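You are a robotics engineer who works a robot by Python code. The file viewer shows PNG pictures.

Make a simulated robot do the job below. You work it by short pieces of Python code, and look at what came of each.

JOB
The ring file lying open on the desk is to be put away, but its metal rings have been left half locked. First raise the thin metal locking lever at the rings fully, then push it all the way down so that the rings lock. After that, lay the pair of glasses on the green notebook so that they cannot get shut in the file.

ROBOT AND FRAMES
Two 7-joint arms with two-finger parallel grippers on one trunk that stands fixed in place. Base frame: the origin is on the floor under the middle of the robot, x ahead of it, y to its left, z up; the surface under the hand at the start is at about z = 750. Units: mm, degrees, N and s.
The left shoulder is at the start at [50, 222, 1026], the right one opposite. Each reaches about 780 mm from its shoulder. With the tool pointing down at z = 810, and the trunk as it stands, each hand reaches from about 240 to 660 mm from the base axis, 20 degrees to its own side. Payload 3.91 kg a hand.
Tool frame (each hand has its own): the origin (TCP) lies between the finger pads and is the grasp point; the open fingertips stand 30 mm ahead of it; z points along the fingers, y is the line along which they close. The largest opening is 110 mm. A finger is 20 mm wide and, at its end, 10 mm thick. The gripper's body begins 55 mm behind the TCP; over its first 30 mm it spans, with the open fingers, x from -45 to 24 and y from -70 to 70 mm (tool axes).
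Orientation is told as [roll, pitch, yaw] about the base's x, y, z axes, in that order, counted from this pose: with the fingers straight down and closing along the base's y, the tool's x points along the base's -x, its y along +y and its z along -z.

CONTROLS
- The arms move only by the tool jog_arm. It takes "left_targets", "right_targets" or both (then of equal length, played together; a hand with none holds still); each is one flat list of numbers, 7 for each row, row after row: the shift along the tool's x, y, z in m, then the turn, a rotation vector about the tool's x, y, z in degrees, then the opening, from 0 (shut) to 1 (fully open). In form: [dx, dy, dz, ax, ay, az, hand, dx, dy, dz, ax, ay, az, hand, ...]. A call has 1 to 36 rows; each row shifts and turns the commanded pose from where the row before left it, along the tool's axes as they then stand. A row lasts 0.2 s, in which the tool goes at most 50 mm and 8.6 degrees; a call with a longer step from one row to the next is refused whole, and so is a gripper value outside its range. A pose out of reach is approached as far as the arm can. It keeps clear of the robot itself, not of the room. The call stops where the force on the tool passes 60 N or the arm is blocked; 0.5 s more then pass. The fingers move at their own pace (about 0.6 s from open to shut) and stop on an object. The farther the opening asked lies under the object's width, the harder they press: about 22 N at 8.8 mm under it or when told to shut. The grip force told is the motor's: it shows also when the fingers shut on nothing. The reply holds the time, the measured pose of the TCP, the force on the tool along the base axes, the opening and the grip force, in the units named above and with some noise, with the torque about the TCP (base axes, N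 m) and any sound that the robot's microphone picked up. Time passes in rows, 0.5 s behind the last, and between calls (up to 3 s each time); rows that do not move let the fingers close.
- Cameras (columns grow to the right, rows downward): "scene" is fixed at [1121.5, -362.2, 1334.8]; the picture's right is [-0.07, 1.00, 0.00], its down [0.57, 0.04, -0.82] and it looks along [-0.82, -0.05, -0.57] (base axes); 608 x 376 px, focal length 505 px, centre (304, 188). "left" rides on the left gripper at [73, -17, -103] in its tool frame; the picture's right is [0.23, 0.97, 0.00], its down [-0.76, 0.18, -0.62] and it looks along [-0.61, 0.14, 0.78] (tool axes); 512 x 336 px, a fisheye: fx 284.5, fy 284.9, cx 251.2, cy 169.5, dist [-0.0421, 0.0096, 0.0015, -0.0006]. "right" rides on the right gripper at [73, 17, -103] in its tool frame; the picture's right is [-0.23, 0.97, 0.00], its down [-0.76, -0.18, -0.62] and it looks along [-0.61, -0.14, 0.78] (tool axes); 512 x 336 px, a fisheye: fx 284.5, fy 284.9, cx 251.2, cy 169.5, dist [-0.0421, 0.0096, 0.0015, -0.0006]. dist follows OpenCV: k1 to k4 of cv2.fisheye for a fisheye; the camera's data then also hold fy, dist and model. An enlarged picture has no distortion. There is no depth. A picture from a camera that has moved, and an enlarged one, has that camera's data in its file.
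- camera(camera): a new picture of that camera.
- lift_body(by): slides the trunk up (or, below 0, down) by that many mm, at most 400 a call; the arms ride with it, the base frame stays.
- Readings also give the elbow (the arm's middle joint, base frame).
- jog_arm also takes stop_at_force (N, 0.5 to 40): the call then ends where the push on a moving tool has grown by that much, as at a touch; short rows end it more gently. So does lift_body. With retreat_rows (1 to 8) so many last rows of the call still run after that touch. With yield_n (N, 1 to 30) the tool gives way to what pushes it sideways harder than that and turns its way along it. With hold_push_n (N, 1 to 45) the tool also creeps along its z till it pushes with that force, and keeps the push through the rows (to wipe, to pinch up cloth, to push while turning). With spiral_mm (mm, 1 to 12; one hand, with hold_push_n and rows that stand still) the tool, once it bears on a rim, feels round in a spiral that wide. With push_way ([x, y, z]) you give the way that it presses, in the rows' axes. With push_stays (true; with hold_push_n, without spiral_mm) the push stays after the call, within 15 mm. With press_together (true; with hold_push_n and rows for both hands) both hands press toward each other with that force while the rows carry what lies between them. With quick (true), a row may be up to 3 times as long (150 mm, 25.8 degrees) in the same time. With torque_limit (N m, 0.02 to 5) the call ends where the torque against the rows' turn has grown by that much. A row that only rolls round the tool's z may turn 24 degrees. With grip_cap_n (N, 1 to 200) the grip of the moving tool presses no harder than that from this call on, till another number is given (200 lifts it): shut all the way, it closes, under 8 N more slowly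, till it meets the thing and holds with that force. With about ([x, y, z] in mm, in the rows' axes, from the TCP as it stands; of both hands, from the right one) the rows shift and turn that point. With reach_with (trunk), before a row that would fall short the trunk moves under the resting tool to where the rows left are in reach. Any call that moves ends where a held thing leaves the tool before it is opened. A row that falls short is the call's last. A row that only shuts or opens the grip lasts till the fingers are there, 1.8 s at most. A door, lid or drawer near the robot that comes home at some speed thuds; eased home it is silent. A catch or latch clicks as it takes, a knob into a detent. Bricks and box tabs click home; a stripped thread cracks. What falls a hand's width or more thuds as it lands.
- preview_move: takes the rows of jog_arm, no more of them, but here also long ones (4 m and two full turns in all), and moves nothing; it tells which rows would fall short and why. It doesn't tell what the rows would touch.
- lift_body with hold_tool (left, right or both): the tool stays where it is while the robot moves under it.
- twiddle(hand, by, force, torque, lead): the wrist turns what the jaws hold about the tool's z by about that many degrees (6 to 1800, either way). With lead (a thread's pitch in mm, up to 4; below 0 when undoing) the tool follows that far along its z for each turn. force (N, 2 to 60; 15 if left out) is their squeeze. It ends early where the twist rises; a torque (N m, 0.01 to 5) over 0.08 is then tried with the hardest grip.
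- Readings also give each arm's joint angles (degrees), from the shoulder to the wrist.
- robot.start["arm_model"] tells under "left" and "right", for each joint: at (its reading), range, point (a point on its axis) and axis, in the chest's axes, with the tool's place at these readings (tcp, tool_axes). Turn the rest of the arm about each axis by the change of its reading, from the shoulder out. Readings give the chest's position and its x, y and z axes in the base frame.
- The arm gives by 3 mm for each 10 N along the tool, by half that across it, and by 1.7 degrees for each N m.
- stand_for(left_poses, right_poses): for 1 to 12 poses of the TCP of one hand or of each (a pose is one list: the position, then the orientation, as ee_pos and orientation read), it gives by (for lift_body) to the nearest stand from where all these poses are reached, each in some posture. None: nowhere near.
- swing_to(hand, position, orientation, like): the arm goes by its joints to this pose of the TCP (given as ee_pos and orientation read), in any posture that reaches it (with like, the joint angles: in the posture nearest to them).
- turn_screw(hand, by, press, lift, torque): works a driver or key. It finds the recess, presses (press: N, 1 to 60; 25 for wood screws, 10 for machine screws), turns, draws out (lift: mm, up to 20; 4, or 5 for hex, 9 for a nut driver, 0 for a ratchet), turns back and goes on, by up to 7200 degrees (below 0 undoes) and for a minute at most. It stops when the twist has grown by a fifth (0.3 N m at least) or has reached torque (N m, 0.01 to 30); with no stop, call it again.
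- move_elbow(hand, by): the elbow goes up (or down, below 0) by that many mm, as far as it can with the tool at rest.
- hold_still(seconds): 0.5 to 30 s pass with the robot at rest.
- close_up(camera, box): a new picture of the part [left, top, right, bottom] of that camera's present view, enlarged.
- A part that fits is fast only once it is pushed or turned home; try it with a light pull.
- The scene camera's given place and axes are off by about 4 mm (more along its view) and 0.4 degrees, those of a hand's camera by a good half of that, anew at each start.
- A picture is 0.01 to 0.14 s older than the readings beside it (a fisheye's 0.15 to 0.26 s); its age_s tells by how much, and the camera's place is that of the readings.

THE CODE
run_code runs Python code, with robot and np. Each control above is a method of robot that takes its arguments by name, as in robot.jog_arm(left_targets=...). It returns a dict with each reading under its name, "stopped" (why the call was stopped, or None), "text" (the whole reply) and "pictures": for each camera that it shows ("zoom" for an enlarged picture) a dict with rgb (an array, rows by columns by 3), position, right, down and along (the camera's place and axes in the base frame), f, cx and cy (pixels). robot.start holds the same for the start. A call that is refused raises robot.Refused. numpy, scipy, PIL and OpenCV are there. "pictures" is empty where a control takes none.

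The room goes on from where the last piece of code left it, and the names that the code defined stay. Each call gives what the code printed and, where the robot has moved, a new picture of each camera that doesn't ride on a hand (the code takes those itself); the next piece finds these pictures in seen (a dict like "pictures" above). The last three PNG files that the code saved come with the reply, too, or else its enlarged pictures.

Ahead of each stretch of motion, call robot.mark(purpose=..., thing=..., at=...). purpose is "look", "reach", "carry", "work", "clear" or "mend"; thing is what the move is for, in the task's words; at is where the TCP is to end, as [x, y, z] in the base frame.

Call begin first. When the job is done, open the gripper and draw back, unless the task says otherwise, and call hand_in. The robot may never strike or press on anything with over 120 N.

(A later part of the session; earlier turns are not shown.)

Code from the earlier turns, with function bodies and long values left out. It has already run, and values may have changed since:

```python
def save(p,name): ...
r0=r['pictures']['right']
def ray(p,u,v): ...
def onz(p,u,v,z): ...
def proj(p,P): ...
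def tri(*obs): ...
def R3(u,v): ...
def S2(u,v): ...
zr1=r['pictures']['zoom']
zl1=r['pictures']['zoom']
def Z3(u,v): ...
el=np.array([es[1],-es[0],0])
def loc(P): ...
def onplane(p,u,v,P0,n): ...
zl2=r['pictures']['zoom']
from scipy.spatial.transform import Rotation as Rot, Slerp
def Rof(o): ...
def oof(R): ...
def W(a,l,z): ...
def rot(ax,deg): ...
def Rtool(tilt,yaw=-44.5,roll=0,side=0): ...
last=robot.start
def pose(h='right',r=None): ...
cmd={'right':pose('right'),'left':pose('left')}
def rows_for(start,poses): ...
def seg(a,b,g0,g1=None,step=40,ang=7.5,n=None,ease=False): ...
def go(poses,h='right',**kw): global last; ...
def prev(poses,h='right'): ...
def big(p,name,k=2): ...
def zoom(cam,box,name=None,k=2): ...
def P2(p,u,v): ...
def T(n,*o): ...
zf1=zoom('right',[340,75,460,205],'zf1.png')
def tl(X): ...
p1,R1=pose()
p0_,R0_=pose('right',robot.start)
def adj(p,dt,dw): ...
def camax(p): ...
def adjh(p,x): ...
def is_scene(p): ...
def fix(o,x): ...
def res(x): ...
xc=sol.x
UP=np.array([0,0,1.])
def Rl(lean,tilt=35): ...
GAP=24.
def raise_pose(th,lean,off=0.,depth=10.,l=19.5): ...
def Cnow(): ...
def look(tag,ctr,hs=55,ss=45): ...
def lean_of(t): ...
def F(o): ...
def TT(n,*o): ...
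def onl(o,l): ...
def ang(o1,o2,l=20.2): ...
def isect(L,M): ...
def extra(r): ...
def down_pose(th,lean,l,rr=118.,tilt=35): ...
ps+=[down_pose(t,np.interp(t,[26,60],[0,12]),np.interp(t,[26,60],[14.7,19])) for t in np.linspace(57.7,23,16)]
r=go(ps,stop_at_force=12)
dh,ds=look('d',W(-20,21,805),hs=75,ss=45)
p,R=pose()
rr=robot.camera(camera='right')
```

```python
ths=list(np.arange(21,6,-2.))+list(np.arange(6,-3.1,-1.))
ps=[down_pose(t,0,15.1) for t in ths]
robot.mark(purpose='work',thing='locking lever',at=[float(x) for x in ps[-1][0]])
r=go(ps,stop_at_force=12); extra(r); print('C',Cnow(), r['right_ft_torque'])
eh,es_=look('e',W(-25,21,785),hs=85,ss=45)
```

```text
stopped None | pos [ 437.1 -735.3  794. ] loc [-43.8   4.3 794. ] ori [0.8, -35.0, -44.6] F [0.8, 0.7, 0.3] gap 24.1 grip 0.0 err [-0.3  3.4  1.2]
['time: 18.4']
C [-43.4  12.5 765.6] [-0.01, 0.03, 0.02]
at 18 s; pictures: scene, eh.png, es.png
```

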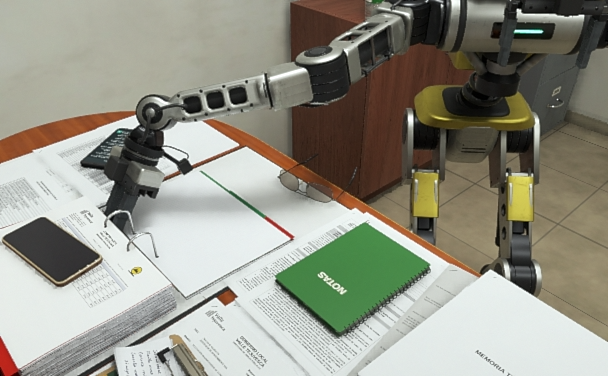

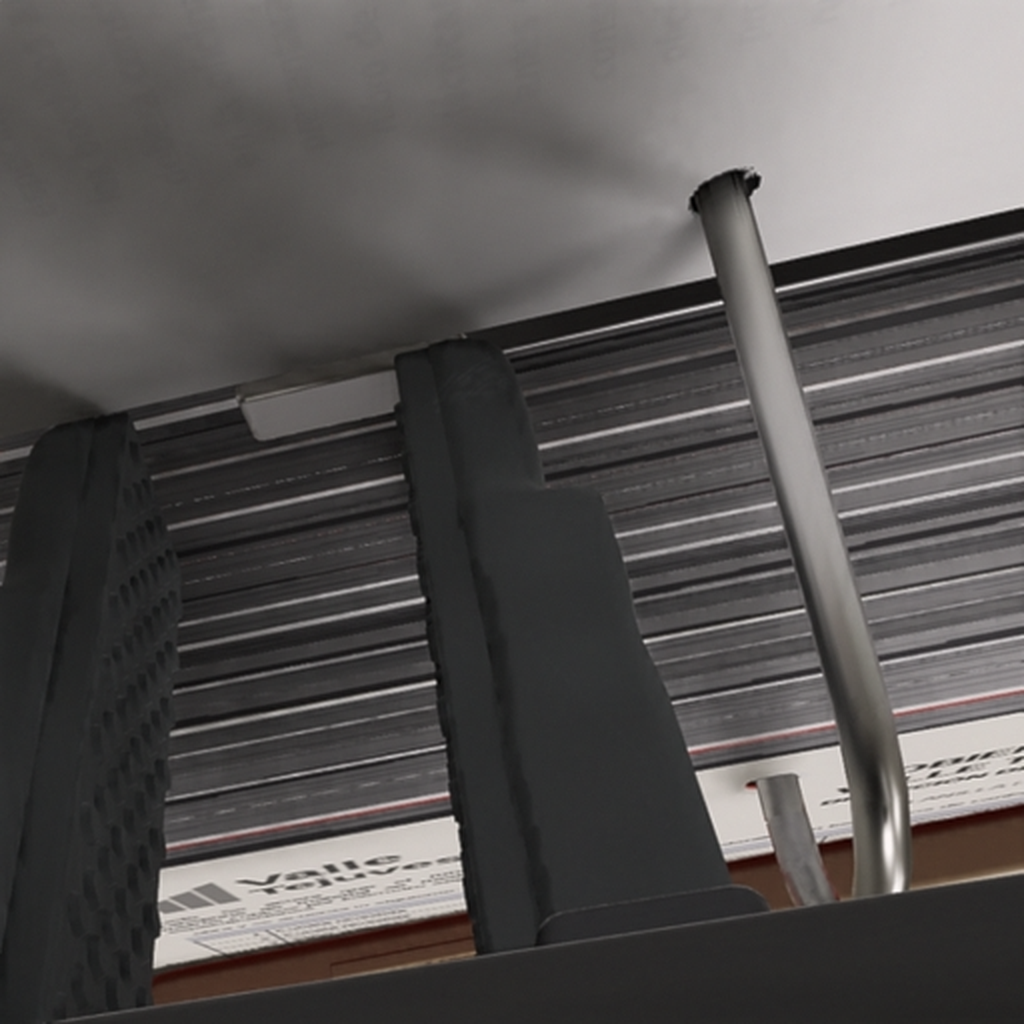

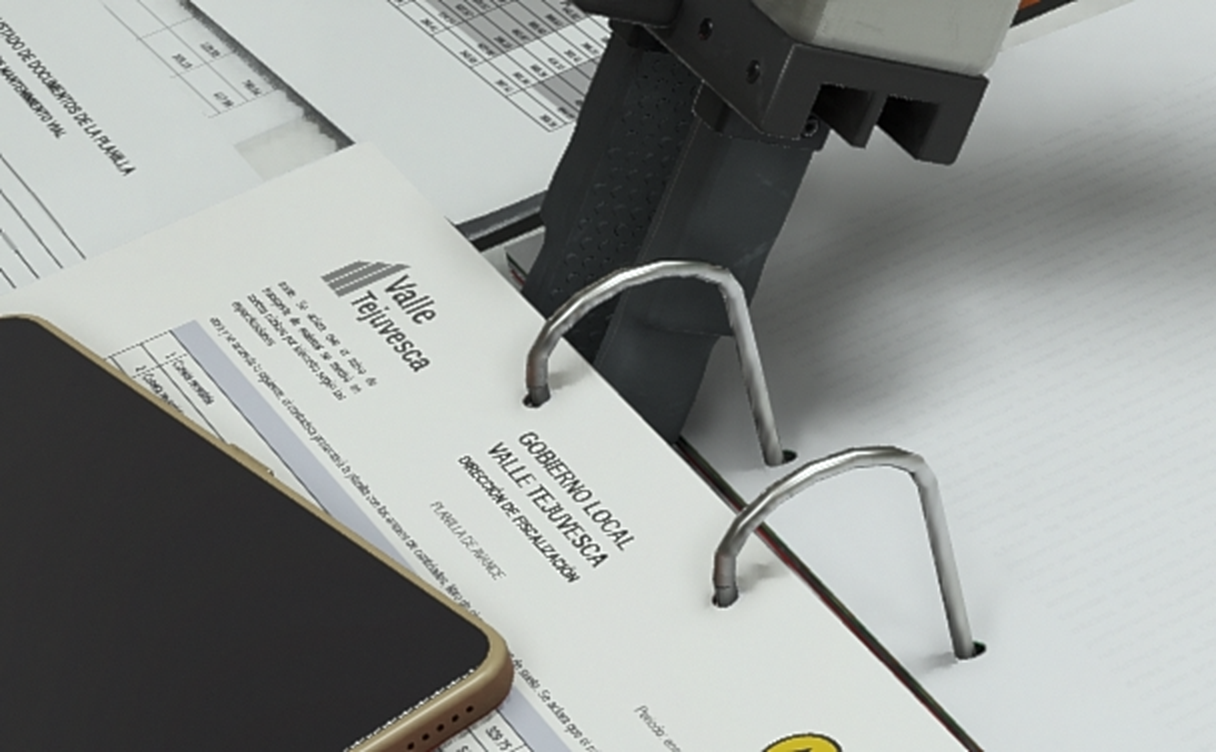

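```python
p,R=cmd['right']
ps=[(p+el*min(1.5,.6*i)-UP*0.9*i,R,GAP/110) for i in range(1,8)]
robot.mark(purpose='work',thing='locking lever',at=[float(x) for x in ps[-1][0]])
r=go(ps,stop_at_force=7); extra(r); print('C',Cnow(), r['right_ft_torque'])
fh,fs=look('f',W(-25,21,785),hs=85,ss=45)
```

```text
stopped stopped in row 6 (right hand): the force on the tool changed by as much as was asked; the commanded pose now lies on the row's line, as far along as the tool got | pos [ 437.5 -737.4  793.4] loc [-45.    6.1 793.4] ori [0.9, -34.9, -44.7] F [-1.9, 3.2, 3.0] gap 24.3 grip 0.0 err [-0.9  2.4  6.9]
['time: 20.2', "stopped in row 6 (right hand): the force on the tool changed by as much as was asked; the commanded pose now lies on the row's line, as far along as the tool got"]
C [-44.6  14.2 764.9] [0.08, 0.04, 0.01]
at 20 s; pictures: scene, fh.png, fs.png
```

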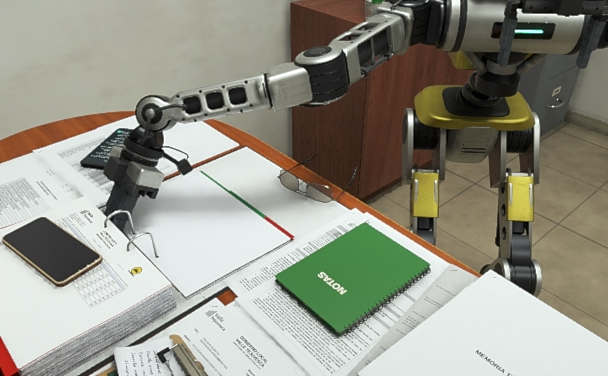

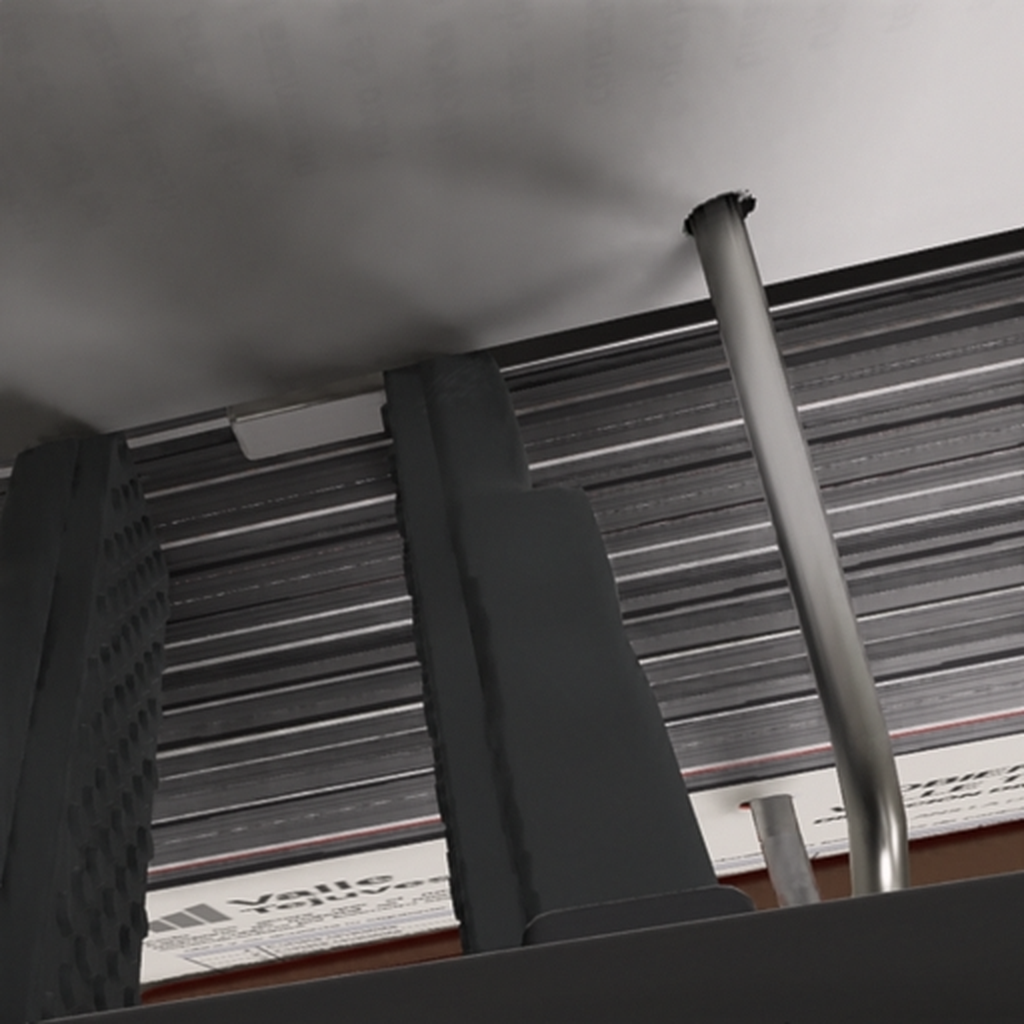

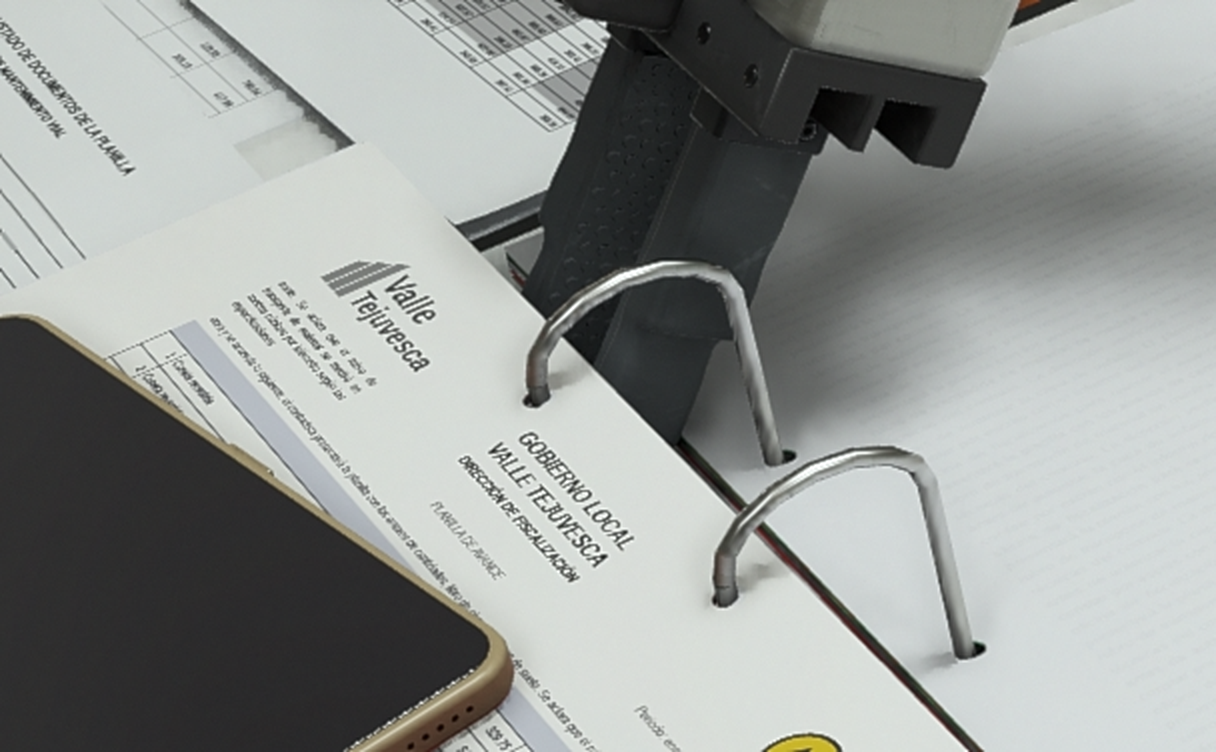

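```python
ang(P2(eh,1020,232),P2(eh,510,352)); ang(P2(fh,1020,252),P2(fh,505,371))
print(onl(P2(eh,243,398),16.3),onl(P2(fh,232,420),16.3))
g_s=zoom('scene',[268,148,368,210],'gs.png')
big(zl2,'gl.png')
n_s=zoom('scene',[255,205,465,345],'ns.png')
```

```text
[ 27.5  20.2 764. ] [-20.2  20.2 765.1] 1.3538838754500468
[ 26.7  20.2 766.4] [-20.6  20.2 767.3] 1.1607631637862907
[-46.1  16.3 766. ] [-46.7  16.3 768.4]
at 20 s; pictures: gs.png, gl.png, ns.png
```

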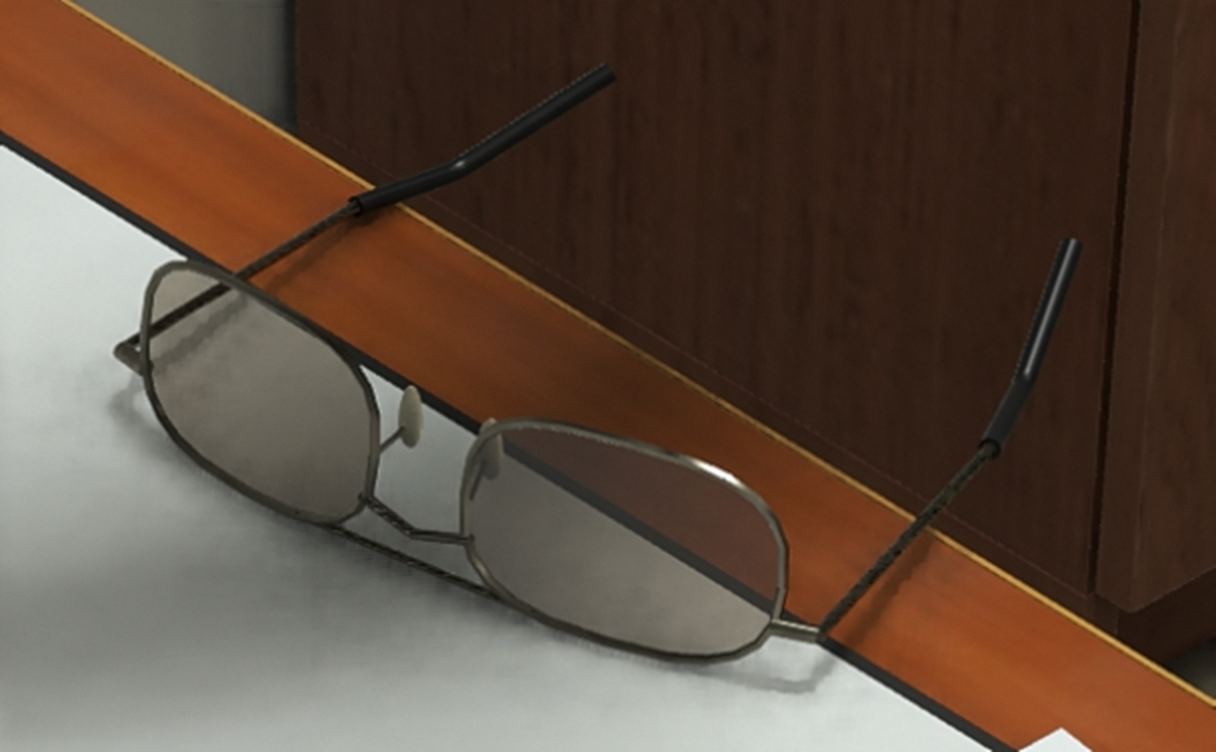

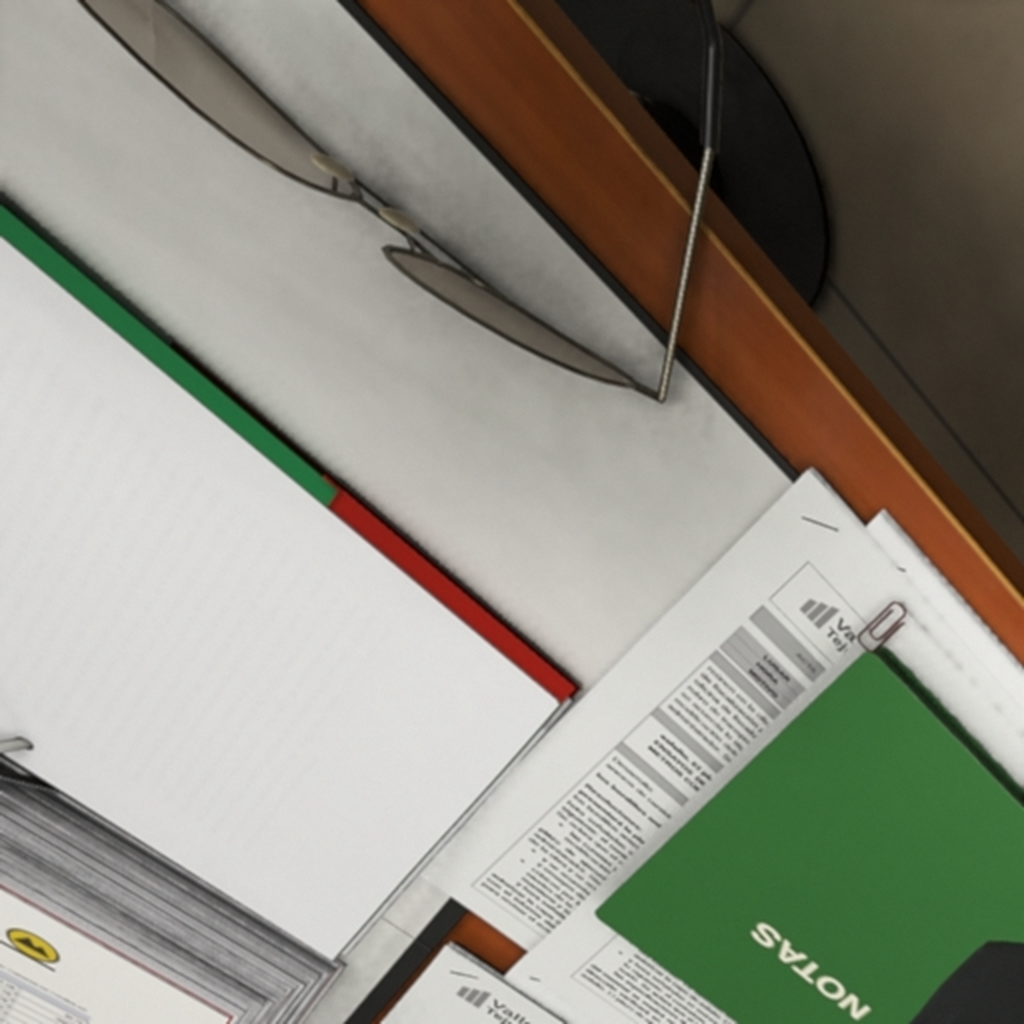

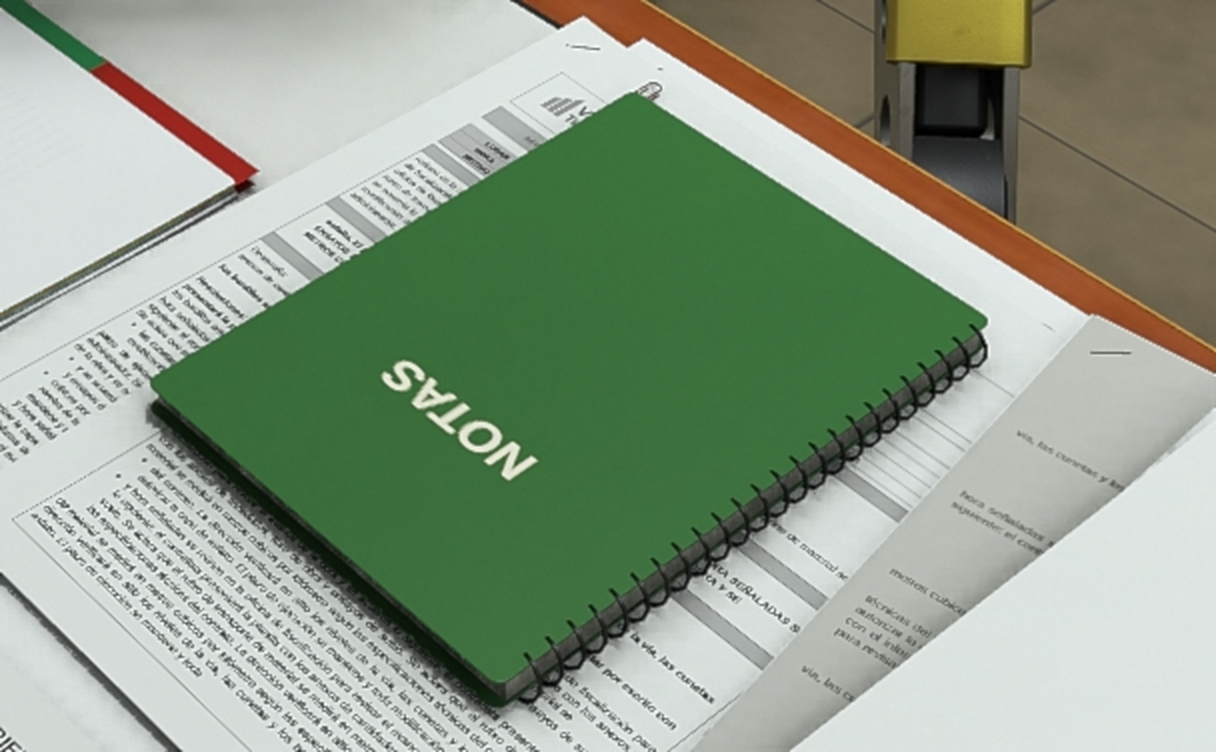

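```python
def TU(n,*o):
    X,e=tri(*o); print(n,X,e); return X
G={}
for nm,fx in (('raw',lambda o:o),('fixed',lambda o:F(o) if o[0] is not zl2 and o[0] is not zl1 else o)):
    print(nm)
    def t(n,*o): G[nm,n]=TU(n,*[fx(k) for k in o])
    t('hingeB',P2(gs:=g_s,823,635),P2(zl2,662,399))
    t('hingeA',P2(gs,119,351),(zr1,51,389))
    t('sleeveB',P2(gs,990,447),P2(zl2,709,150),(zr1,317,332))
    t('sleeveA',P2(gs,355,206),(zr1,109,253))
    t('bendB',P2(gs,1027,375),P2(zl2,712,42),(zr1,333,286))
    t('bendA',P2(gs,460,168),(zr1,141,204))
    t('tipB',P2(gs,1072,241),(zr1,381,241))
    t('tipA',P2(gs,611,72),(zr1,214,165))
    t('bridge mid',P2(gs,415,535),P2(zl2,385,222))
    t('bridge A',P2(gs,364,498),P2(zl2,352,192))
    t('padA',P2(gs,411,415),P2(zl2,332,167))
    t('padB',P2(gs,491,448),P2(zl2,399,220))
    t('red',P2(n_s,258,174),P2(zl2,579,689))
    t('n1',P2(n_s,148,381),P2(zl2,594,913))
    t('n2',P2(n_s,635,91),P2(zl2,871,650))
    t('S',P2(n_s,402,374),P2(zl2,767,935))
for z in (765,770):
    c=[onz(*P2(n_s,u,v),z) for u,v in [(148,381),(635,91),(991,321),(497,685)]]
    print(c,[np.linalg.norm(c[i]-c[i-1]) for i in range(4)],np.mean(c,0))
```

```text
raw
hingeB [ 336.5 -352.6  762.7] [0.5, 0.5]
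hingeA [ 264.9 -471.1  764.8] [1.5, 1.5]
sleeveB [ 268.3 -323.8  754.7] [2.0, 1.0, 1.7]
sleeveA [ 200.8 -436.3  755. ] [1.5, 1.5]
bendB [ 244.1 -317.9  752.6] [1.2, 1.7, 1.4]
bendA [ 181.9 -419.4  751.9] [0.9, 0.9]
tipB [ 221.7 -310.1  767. ] [2.0, 2.0]
tipA [ 169.2 -392.4  765.8] [1.5, 1.5]
bridge mid [ 308.8 -420.8  761.4] [1.8, 1.8]
bridge A [ 302.8 -428.3  762.6] [0.0, 0.0]
padA [ 296.9 -420.7  775. ] [0.4, 0.4]
padB [ 305.3 -407.2  774.9] [0.4, 0.4]
red [ 447.3 -421.5  758.9] [1.8, 1.8]
n1 [ 550.1 -445.9  765.8] [1.3, 1.3]
n2 [ 402.7 -298.4  765. ] [1.3, 1.3]
S [ 543.4 -370.9  766.5] [1.9, 1.9]
fixed
hingeB [ 335.4 -351.8  766.5] [2.2, 2.2]
hingeA [ 262.9 -472.3  768.1] [0.6, 0.6]
sleeveB [ 267.  -324.4  757.1] [2.5, 2.6, 0.3]
sleeveA [ 199.  -438.   758.6] [0.5, 0.5]
bendB [ 242.8 -318.6  754.9] [2.6, 3.0, 1.6]
bendA [ 180.2 -421.2  755.5] [0.2, 0.2]
tipB [ 219.3 -312.4  770.4] [0.6, 0.6]
tipA [ 167.5 -394.5  769.4] [0.3, 0.3]
bridge mid [ 308.  -419.9  764.7] [0.1, 0.1]
bridge A [ 302.  -427.4  765.9] [1.6, 1.6]
padA [ 296.1 -419.9  778.2] [2.1, 2.1]
padB [ 304.5 -406.4  778.2] [2.1, 2.1]
red [ 445.6 -420.1  762.3] [3.1, 3.1]
n1 [ 547.9 -444.2  768.9] [2.4, 2.4]
n2 [ 401.  -297.6  769.2] [2.8, 2.8]
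S [ 540.9 -369.5  770. ] [3.0, 3.0]
[array([ 548.3, -447.1,  765. ]), array([ 401.6, -299.5,  765. ]), array([ 506.2, -195.8,  765. ]), array([ 652.9, -343.6,  765. ])] [np.float64(147.18680090392678), np.float64(208.09847586471835), np.float64(147.26708964853606), np.float64(208.23918278533836)] [ 527.3 -321.5  765. ]
[array([ 553.3, -446.3,  770. ]), array([ 407.9, -300. ,  770. ]), array([ 511.6, -197.2,  770. ]), array([ 657. , -343.7,  770. ])] [np.float64(145.89523543442928), np.float64(206.27240991293962), np.float64(145.97481964460022), np.float64(206.41188212909626)] [ 532.5 -321.8  770. ]
at 20 s; pictures: none, as the robot has not moved
```

```python
fdir=np.array([0.857,-0.516,0]); 
Rg=Rof([0,0,59])
hover=np.array([304.5,-417.5,855.])
p,R=cmd['right']
ps=[(p+UP*8-el*1.5,R,GAP/110),(p+UP*26-el*9,R,GAP/110),(p+UP*50-el*26,R,GAP/110)]
a0=ps[-1][0]; c1=a0+UP*55-el*65; c2=hover+UP*55+el*40
n=16
w=Rot.from_matrix(R.T@Rg).as_rotvec()
for i in range(1,n+1):
    t=i/n; s=t+0.6*t*t*(1-t)
    P=(1-s)**3*a0+3*(1-s)**2*s*c1+3*(1-s)*s*s*c2+s**3*hover
    ps.append((P,R@Rot.from_rotvec(w*s).as_matrix(),(GAP+(44-GAP)*t)/110))
rw=np.array(rows_for(cmd['right'],ps)).reshape(-1,7); print(np.linalg.norm(rw[:,:3],axis=1)*1000,np.linalg.norm(rw[:,3:6],axis=1))
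more=seg(ps[-1],(hover-UP*70,Rg),.4)+seg((hover-UP*70,Rg),(hover,Rg),.4)+seg((hover,Rg),(np.array([570,-364,840.]),Rof([0,0,45])),.4)
prev(ps+more)
```

```text
[ 8.1 19.5 29.4 17.4 20.8 24.2 27.2 29.5 30.8 30.9 29.8 27.7 24.8 21.4
 17.7 14.2 11.1  8.4  6.1] [0.  0.  0.  7.  7.4 7.7 7.9 8.  8.1 8.  7.8 7.6 7.2 6.8 6.3 5.6 4.9 4.1
 3.2]
every row is in reach
at 20 s; pictures: scene
```

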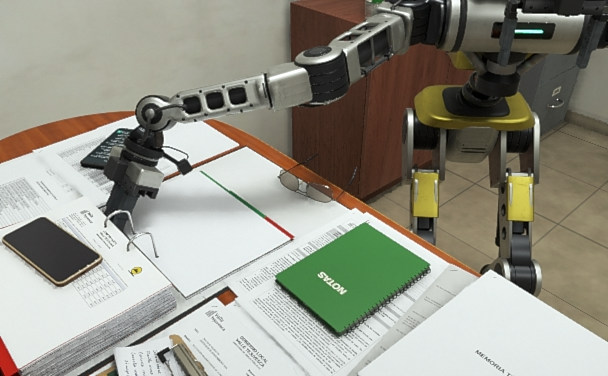

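```python
robot.mark(purpose='clear',thing='locking lever',at=[float(x) for x in ps[2][0]])
r=go(ps[:3]); extra(r)
gh,gs2=look('g',W(15,21,785),hs=110,ss=40)
```

```text
stopped None | pos [ 420.8 -717.8  842.5] loc [-42.7 -19.6 842.5] ori [0.7, -35.0, -44.6] F [1.1, 0.1, -0.4] gap 24.2 grip 0.0 err [ 1.8  1.4 -0.9]
['time: 21.2']
at 21 s; pictures: scene, gh.png, gs.png
```

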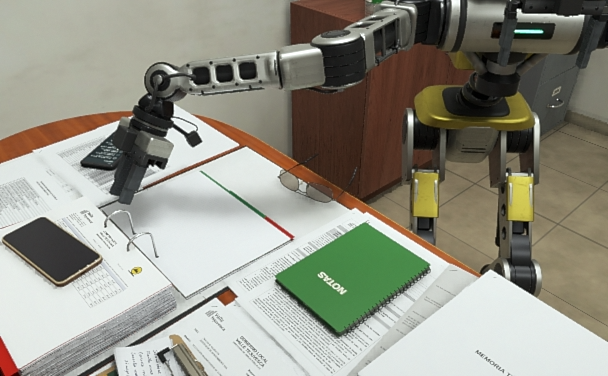

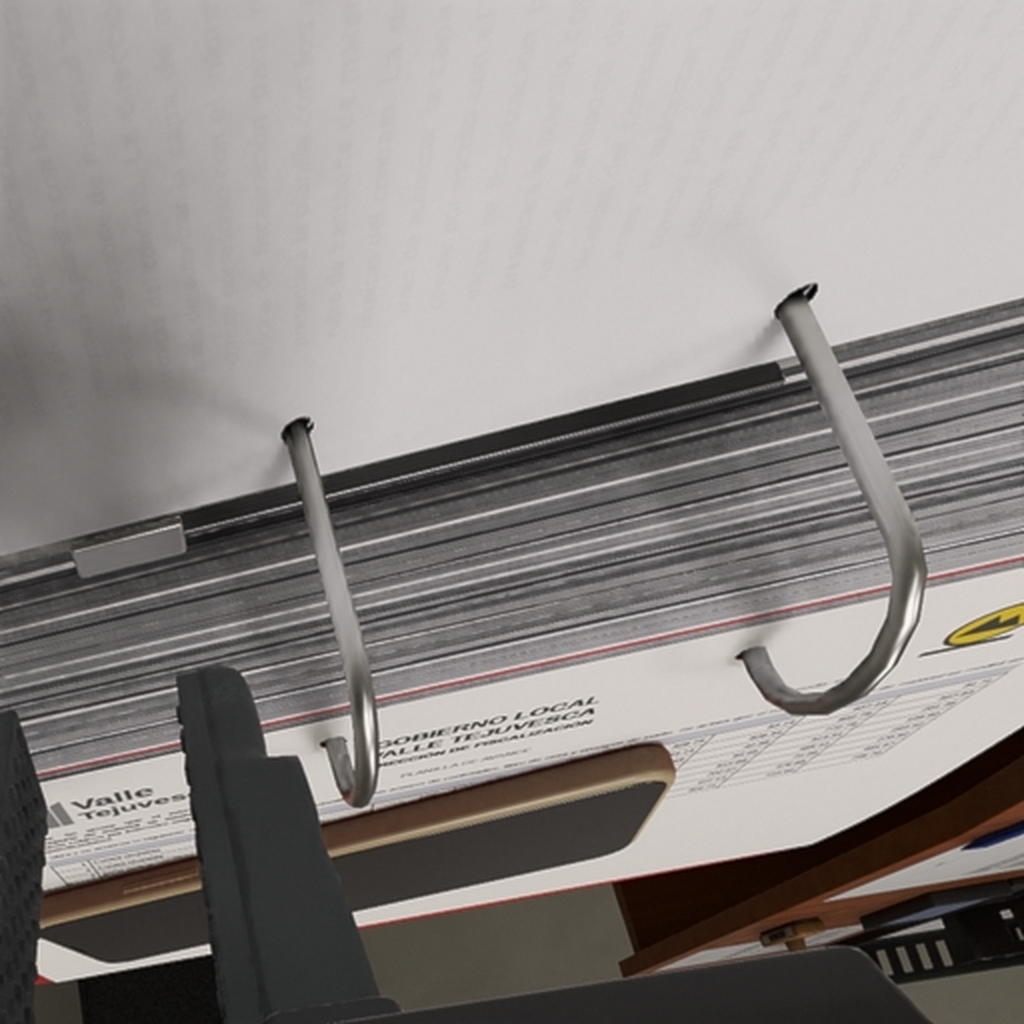

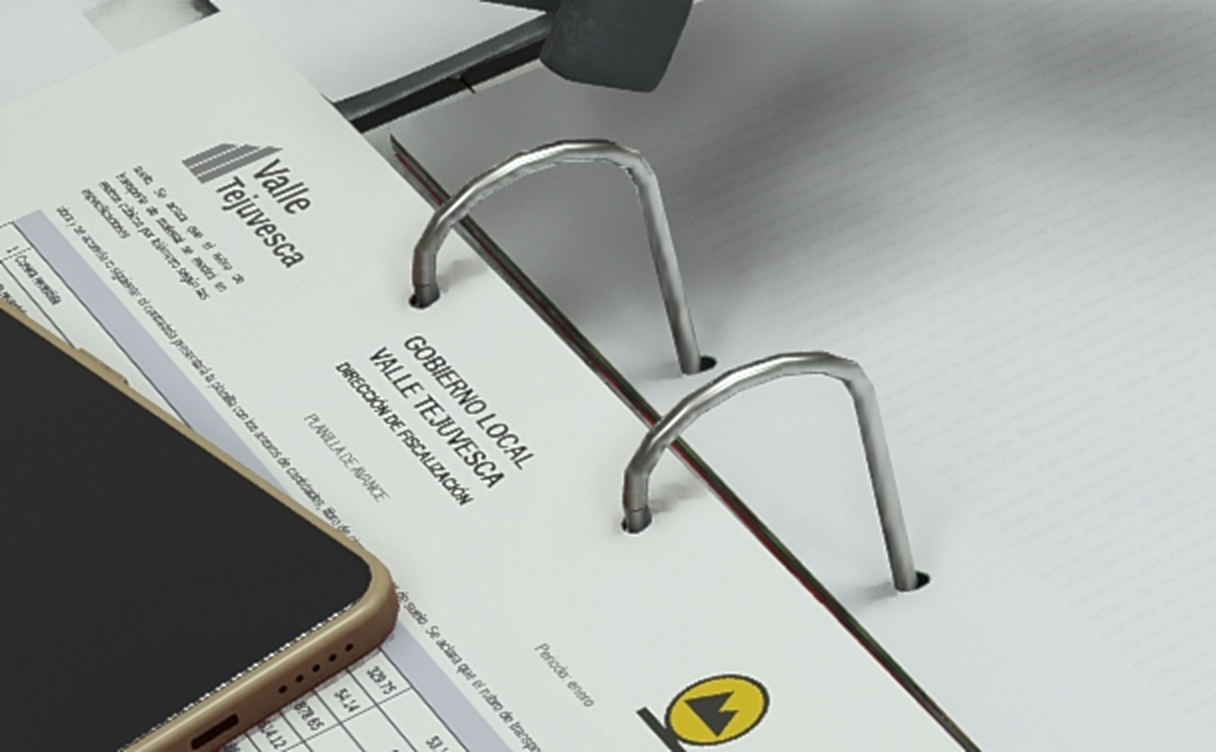

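```python
ang(P2(gh,780,383),P2(gh,188,533))
robot.mark(purpose='reach',thing='pair of glasses',at=[float(x) for x in hover])
r=go(ps[3:]); extra(r); print(r['right_joint angles'],r['right_elbow'])
hh,hs=look('h',np.array([295,-412,770.]),hs=100,ss=35)
h_full=robot.camera(camera='right')['pictures']['right']; big(h_full,'hf.png')
```

```text
[ 89.6  20.2 764.4] [-22.7  20.2 766.3] 0.9662399175949286
stopped None | pos [ 307.6 -417.5  852.2] loc [  92.2 -310.8  852.2] ori [0.1, 0.3, 58.8] F [0.2, -0.1, -0.5] gap 44.1 grip 0.1 err [ 3.1  0.  -2.8]
['time: 25.8']
[128.3, -12.1, 122.4, 121.1, 63.5, 54.4, 32.0] [286.8, -176.7, 1202.5]
at 26 s; pictures: scene, hh.png, hs.png, hf.png
```

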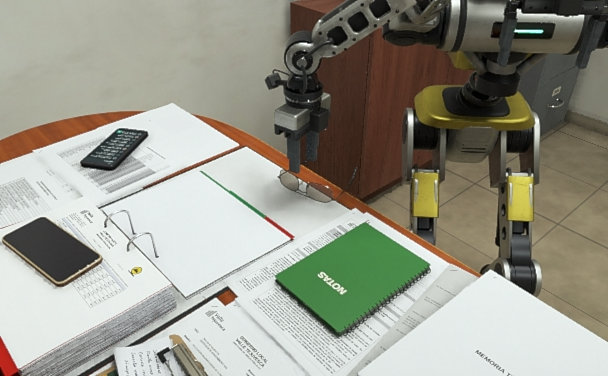

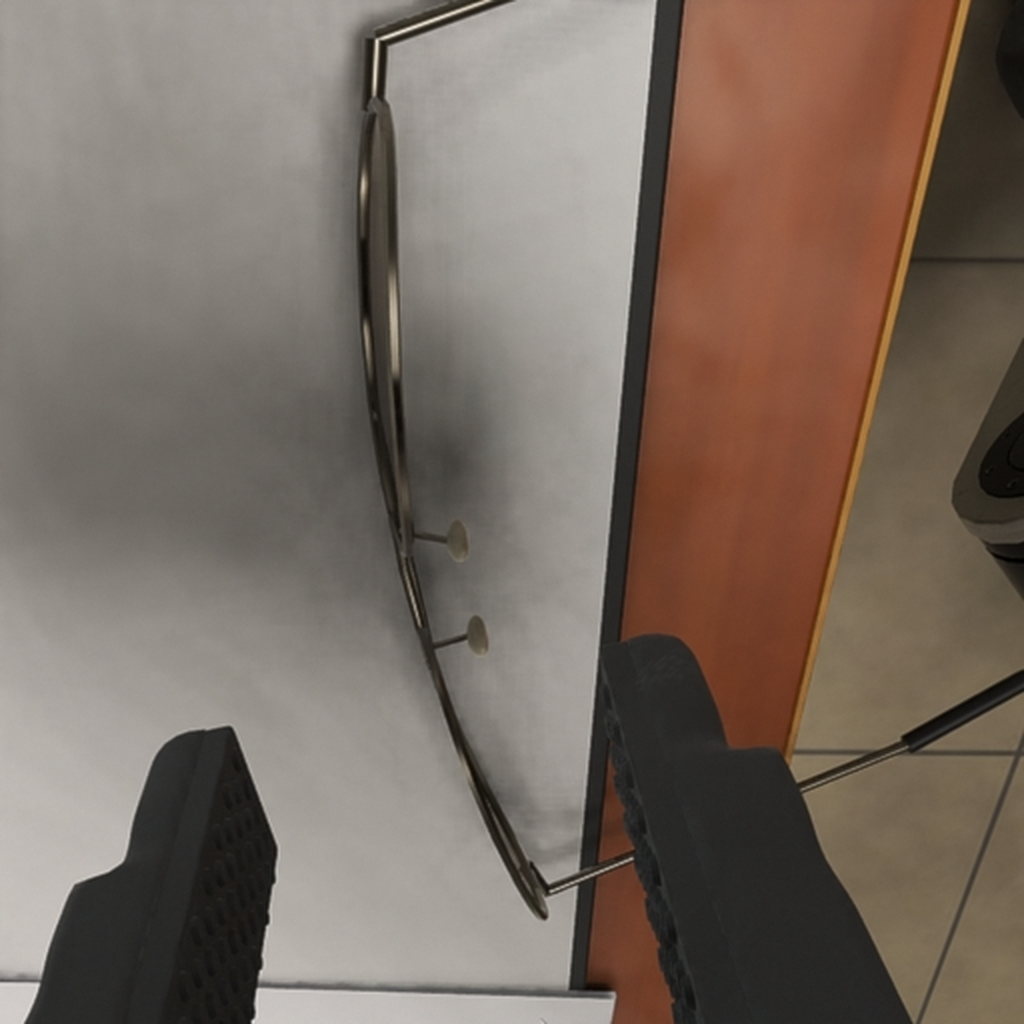

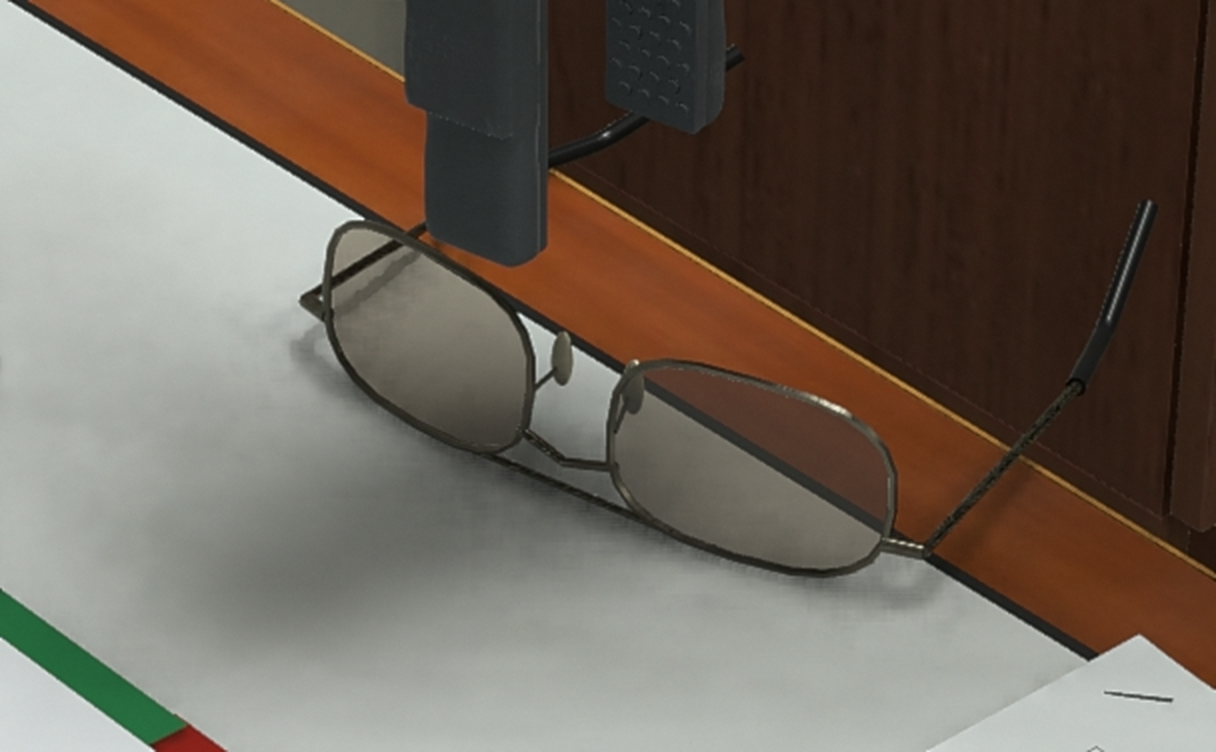

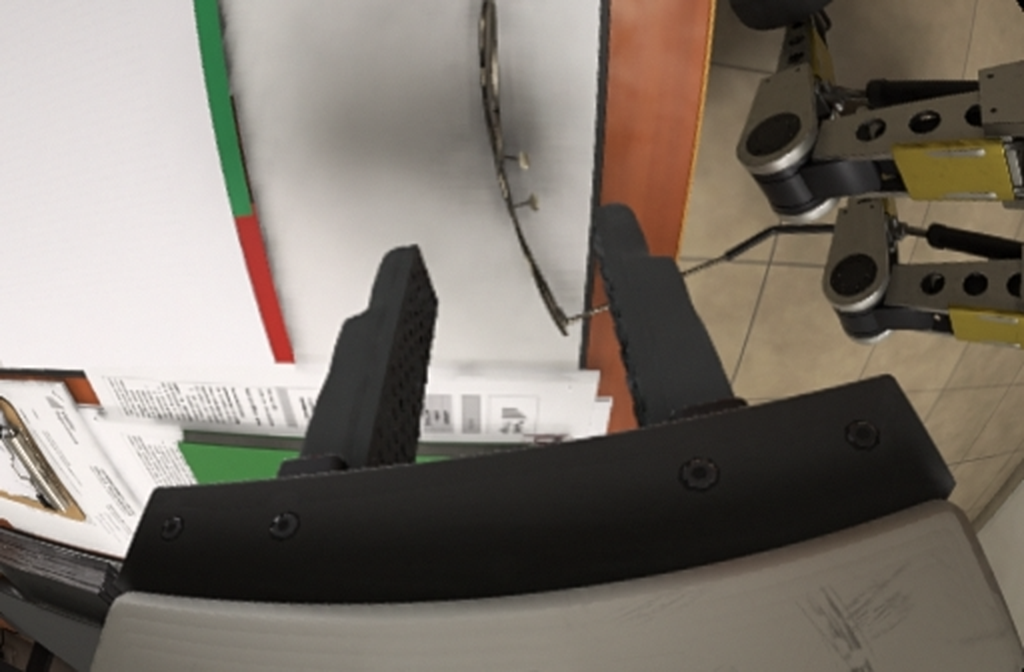

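```python
p,R=pose()
def TL(n,*o):
    X,e=tri(*[F(k) for k in o]); print(n,X,'tool',R.T@(X-p),e); return X
print(R.T@(hh['position']-p))
pa=TL('padA',P2(hh,457,541),P2(hs,562,357))
pb=TL('padB',P2(hh,478,635),P2(hs,635,388))
ha=TL('hingeA',P2(hh,374,40),P2(hs,304,299))
TL('armA root',P2(hh,408,537),P2(hs,532,392))
bm=TL('bridge mid',P2(hh,408,580),P2(hs,565,463))
TL('sleeveB',P2(hh,907,744),P2(hs,1076,386))
f1=TL('f+ x+',P2(hh,604,647),P2(hs,609,103))
TL('f- x-',P2(hh,277,850),P2(hs,547,247))
TL('red',P2(h_full,294,362),P2(n_s,258,174))
TL('n1',P2(h_full,180,443),P2(n_s,148,381))
TL('papercorner',P2(hh,615,994),P2(hs,1140,635))
# lens top & bottom via plane through frame
for u,v in [(690,364),(780,570),(560,487),(420,425),(470,275)]:
    print(onplane(*F(P2(hs,u,v)),bm-fdir*1.5,fdir))
```

```text
[  73.7   17.3 -102.8]
padA [ 296.2 -421.7  779.9] tool [ 9.1  7.5 72.3] [0.2, 0.2]
padB [ 304.3 -407.9  779.2] tool [-6.9  7.7 72.9] [0.3, 0.3]
hingeA [ 262.7 -473.   768.1] tool [70.3  9.5 84.5] [0.0, 0.0]
armA root [ 302.1 -426.5  776. ] tool [10.1 -0.1 76.2] [0.0, 0.0]
bridge mid [ 309.8 -419.3  766.2] tool [-0.1 -2.9 86. ] [0.6, 0.6]
sleeveB [ 266.6 -326.5  758.2] tool [-57.   82.1  93.8] [0.2, 0.2]
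f+ x+ [ 281.9 -414.2  825.9] tool [10.4 23.6 26.4] [0.1, 0.1]
f- x- [ 331.  -421.8  826.3] tool [ -8.6 -22.2  25.9] [0.2, 0.2]
red [ 442.5 -422.8  762.2] tool [ -65.8 -118.3   89.4] [0.0, 0.0]
n1 [ 546.  -444.9  769.2] tool [-100.5 -218.3   82.1] [1.3, 1.3]
papercorner [ 345.5 -315.7  759.3] tool [-107.2   20.2   92.4] [0.2, 0.2]
[ 321.5 -396.9  796.8]
[ 331.9 -379.6  760.2]
[ 307.  -421.   758.5]
[ 290.5 -448.3  759.5]
[ 296.7 -438.2  797.4]
at 26 s; pictures: none, as the robot has not moved
```

```python
pc,Rc=cmd['right']
grasp=pc+Rc@np.array([0.3,1.8,64.])
ps=seg(cmd['right'],(grasp,Rc),44/110,28/110,n=6,ease=True)
robot.mark(purpose='reach',thing='pair of glasses',at=[float(x) for x in p+R@np.array([0.3,1.8,64.])])
r=go(ps); extra(r); print(r['right_elbow'],r['left_force'],r['chest position'])
ih,is_=look('i',np.array([300,-415,775.]),hs=80,ss=35)
```

```text
stopped None | pos [ 306.4 -418.2  787.3] loc [  90.8 -311.1  787.3] ori [0.3, 0.3, 58.7] F [-0.6, 1.3, -0.5] gap 28.8 grip 0.1 err [ 3.6 -1.4 -3.7]
['time: 27.3']
[308.2, -205.3, 1178.6] [-0.1, -0.6, -0.6] [-0.6, 0.0, 1025.9]
at 27 s; pictures: scene, ih.png, is.png
```

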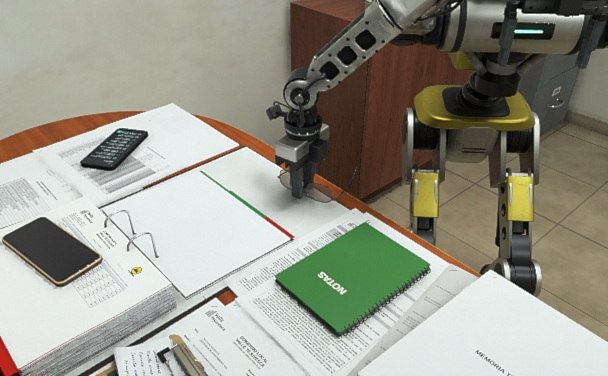

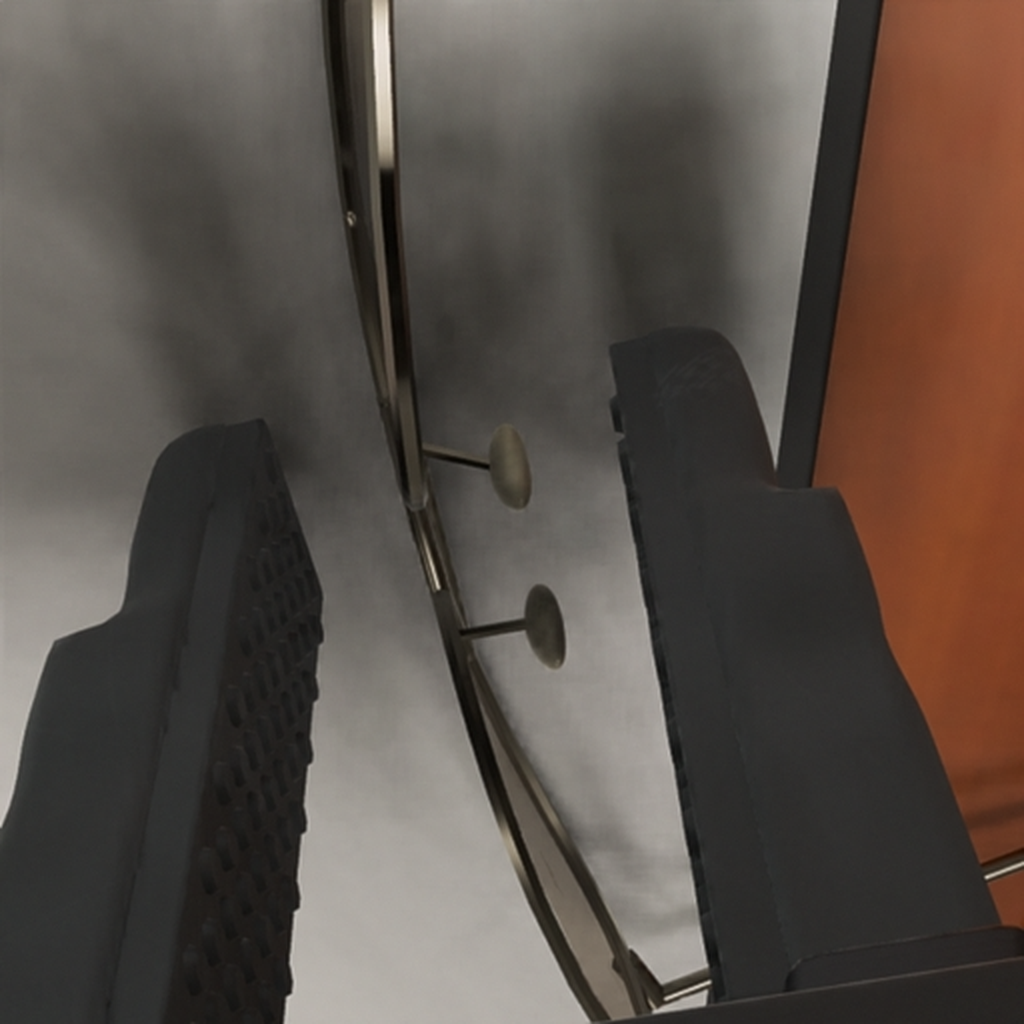

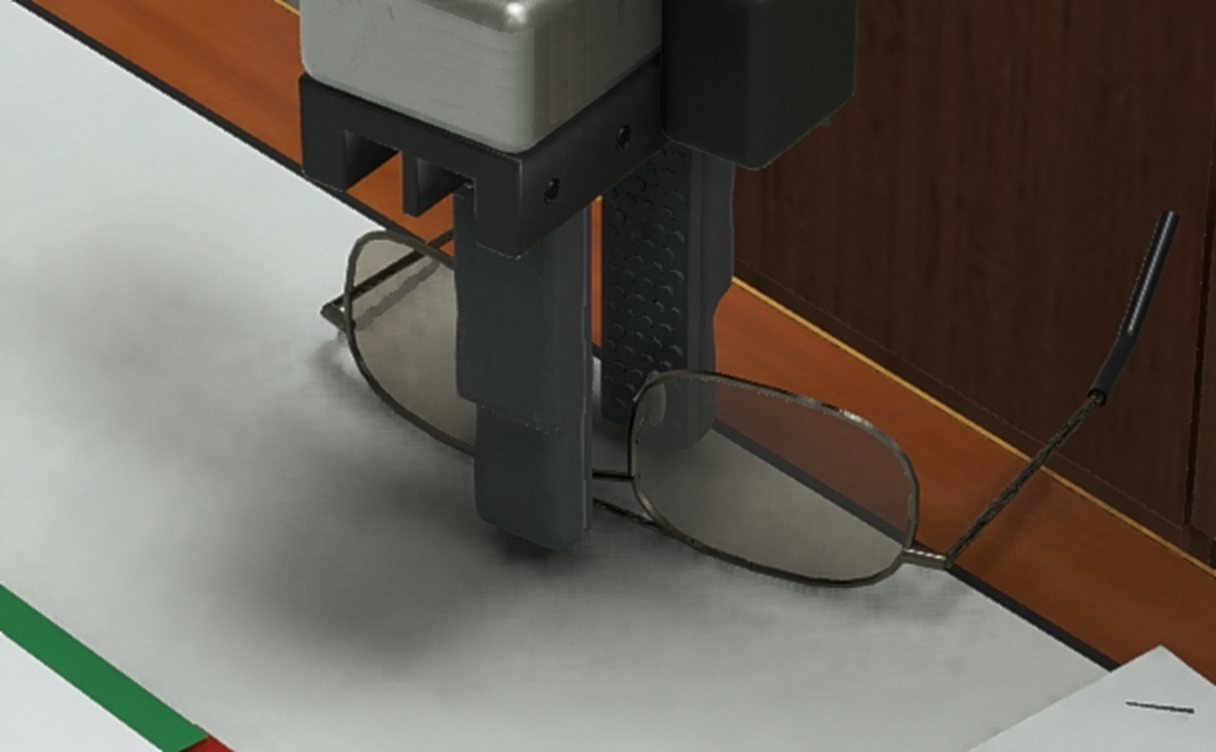

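```python
pc,Rc=cmd['right']
r=go([(pc,Rc,0)]*3,grip_cap_n=7); extra(r)
jh,js=look('j',np.array([300,-415,775.]),hs=80,ss=35)
```

```text
stopped None | pos [ 306.4 -417.7  787.3] loc [  91.2 -311.5  787.3] ori [0.2, 0.3, 58.7] F [-0.5, 0.3, 0.7] gap 3.5 grip 7.3 err [ 3.6 -0.9 -3.7]
['time: 29.7']
at 30 s; pictures: scene, jh.png, js.png
```

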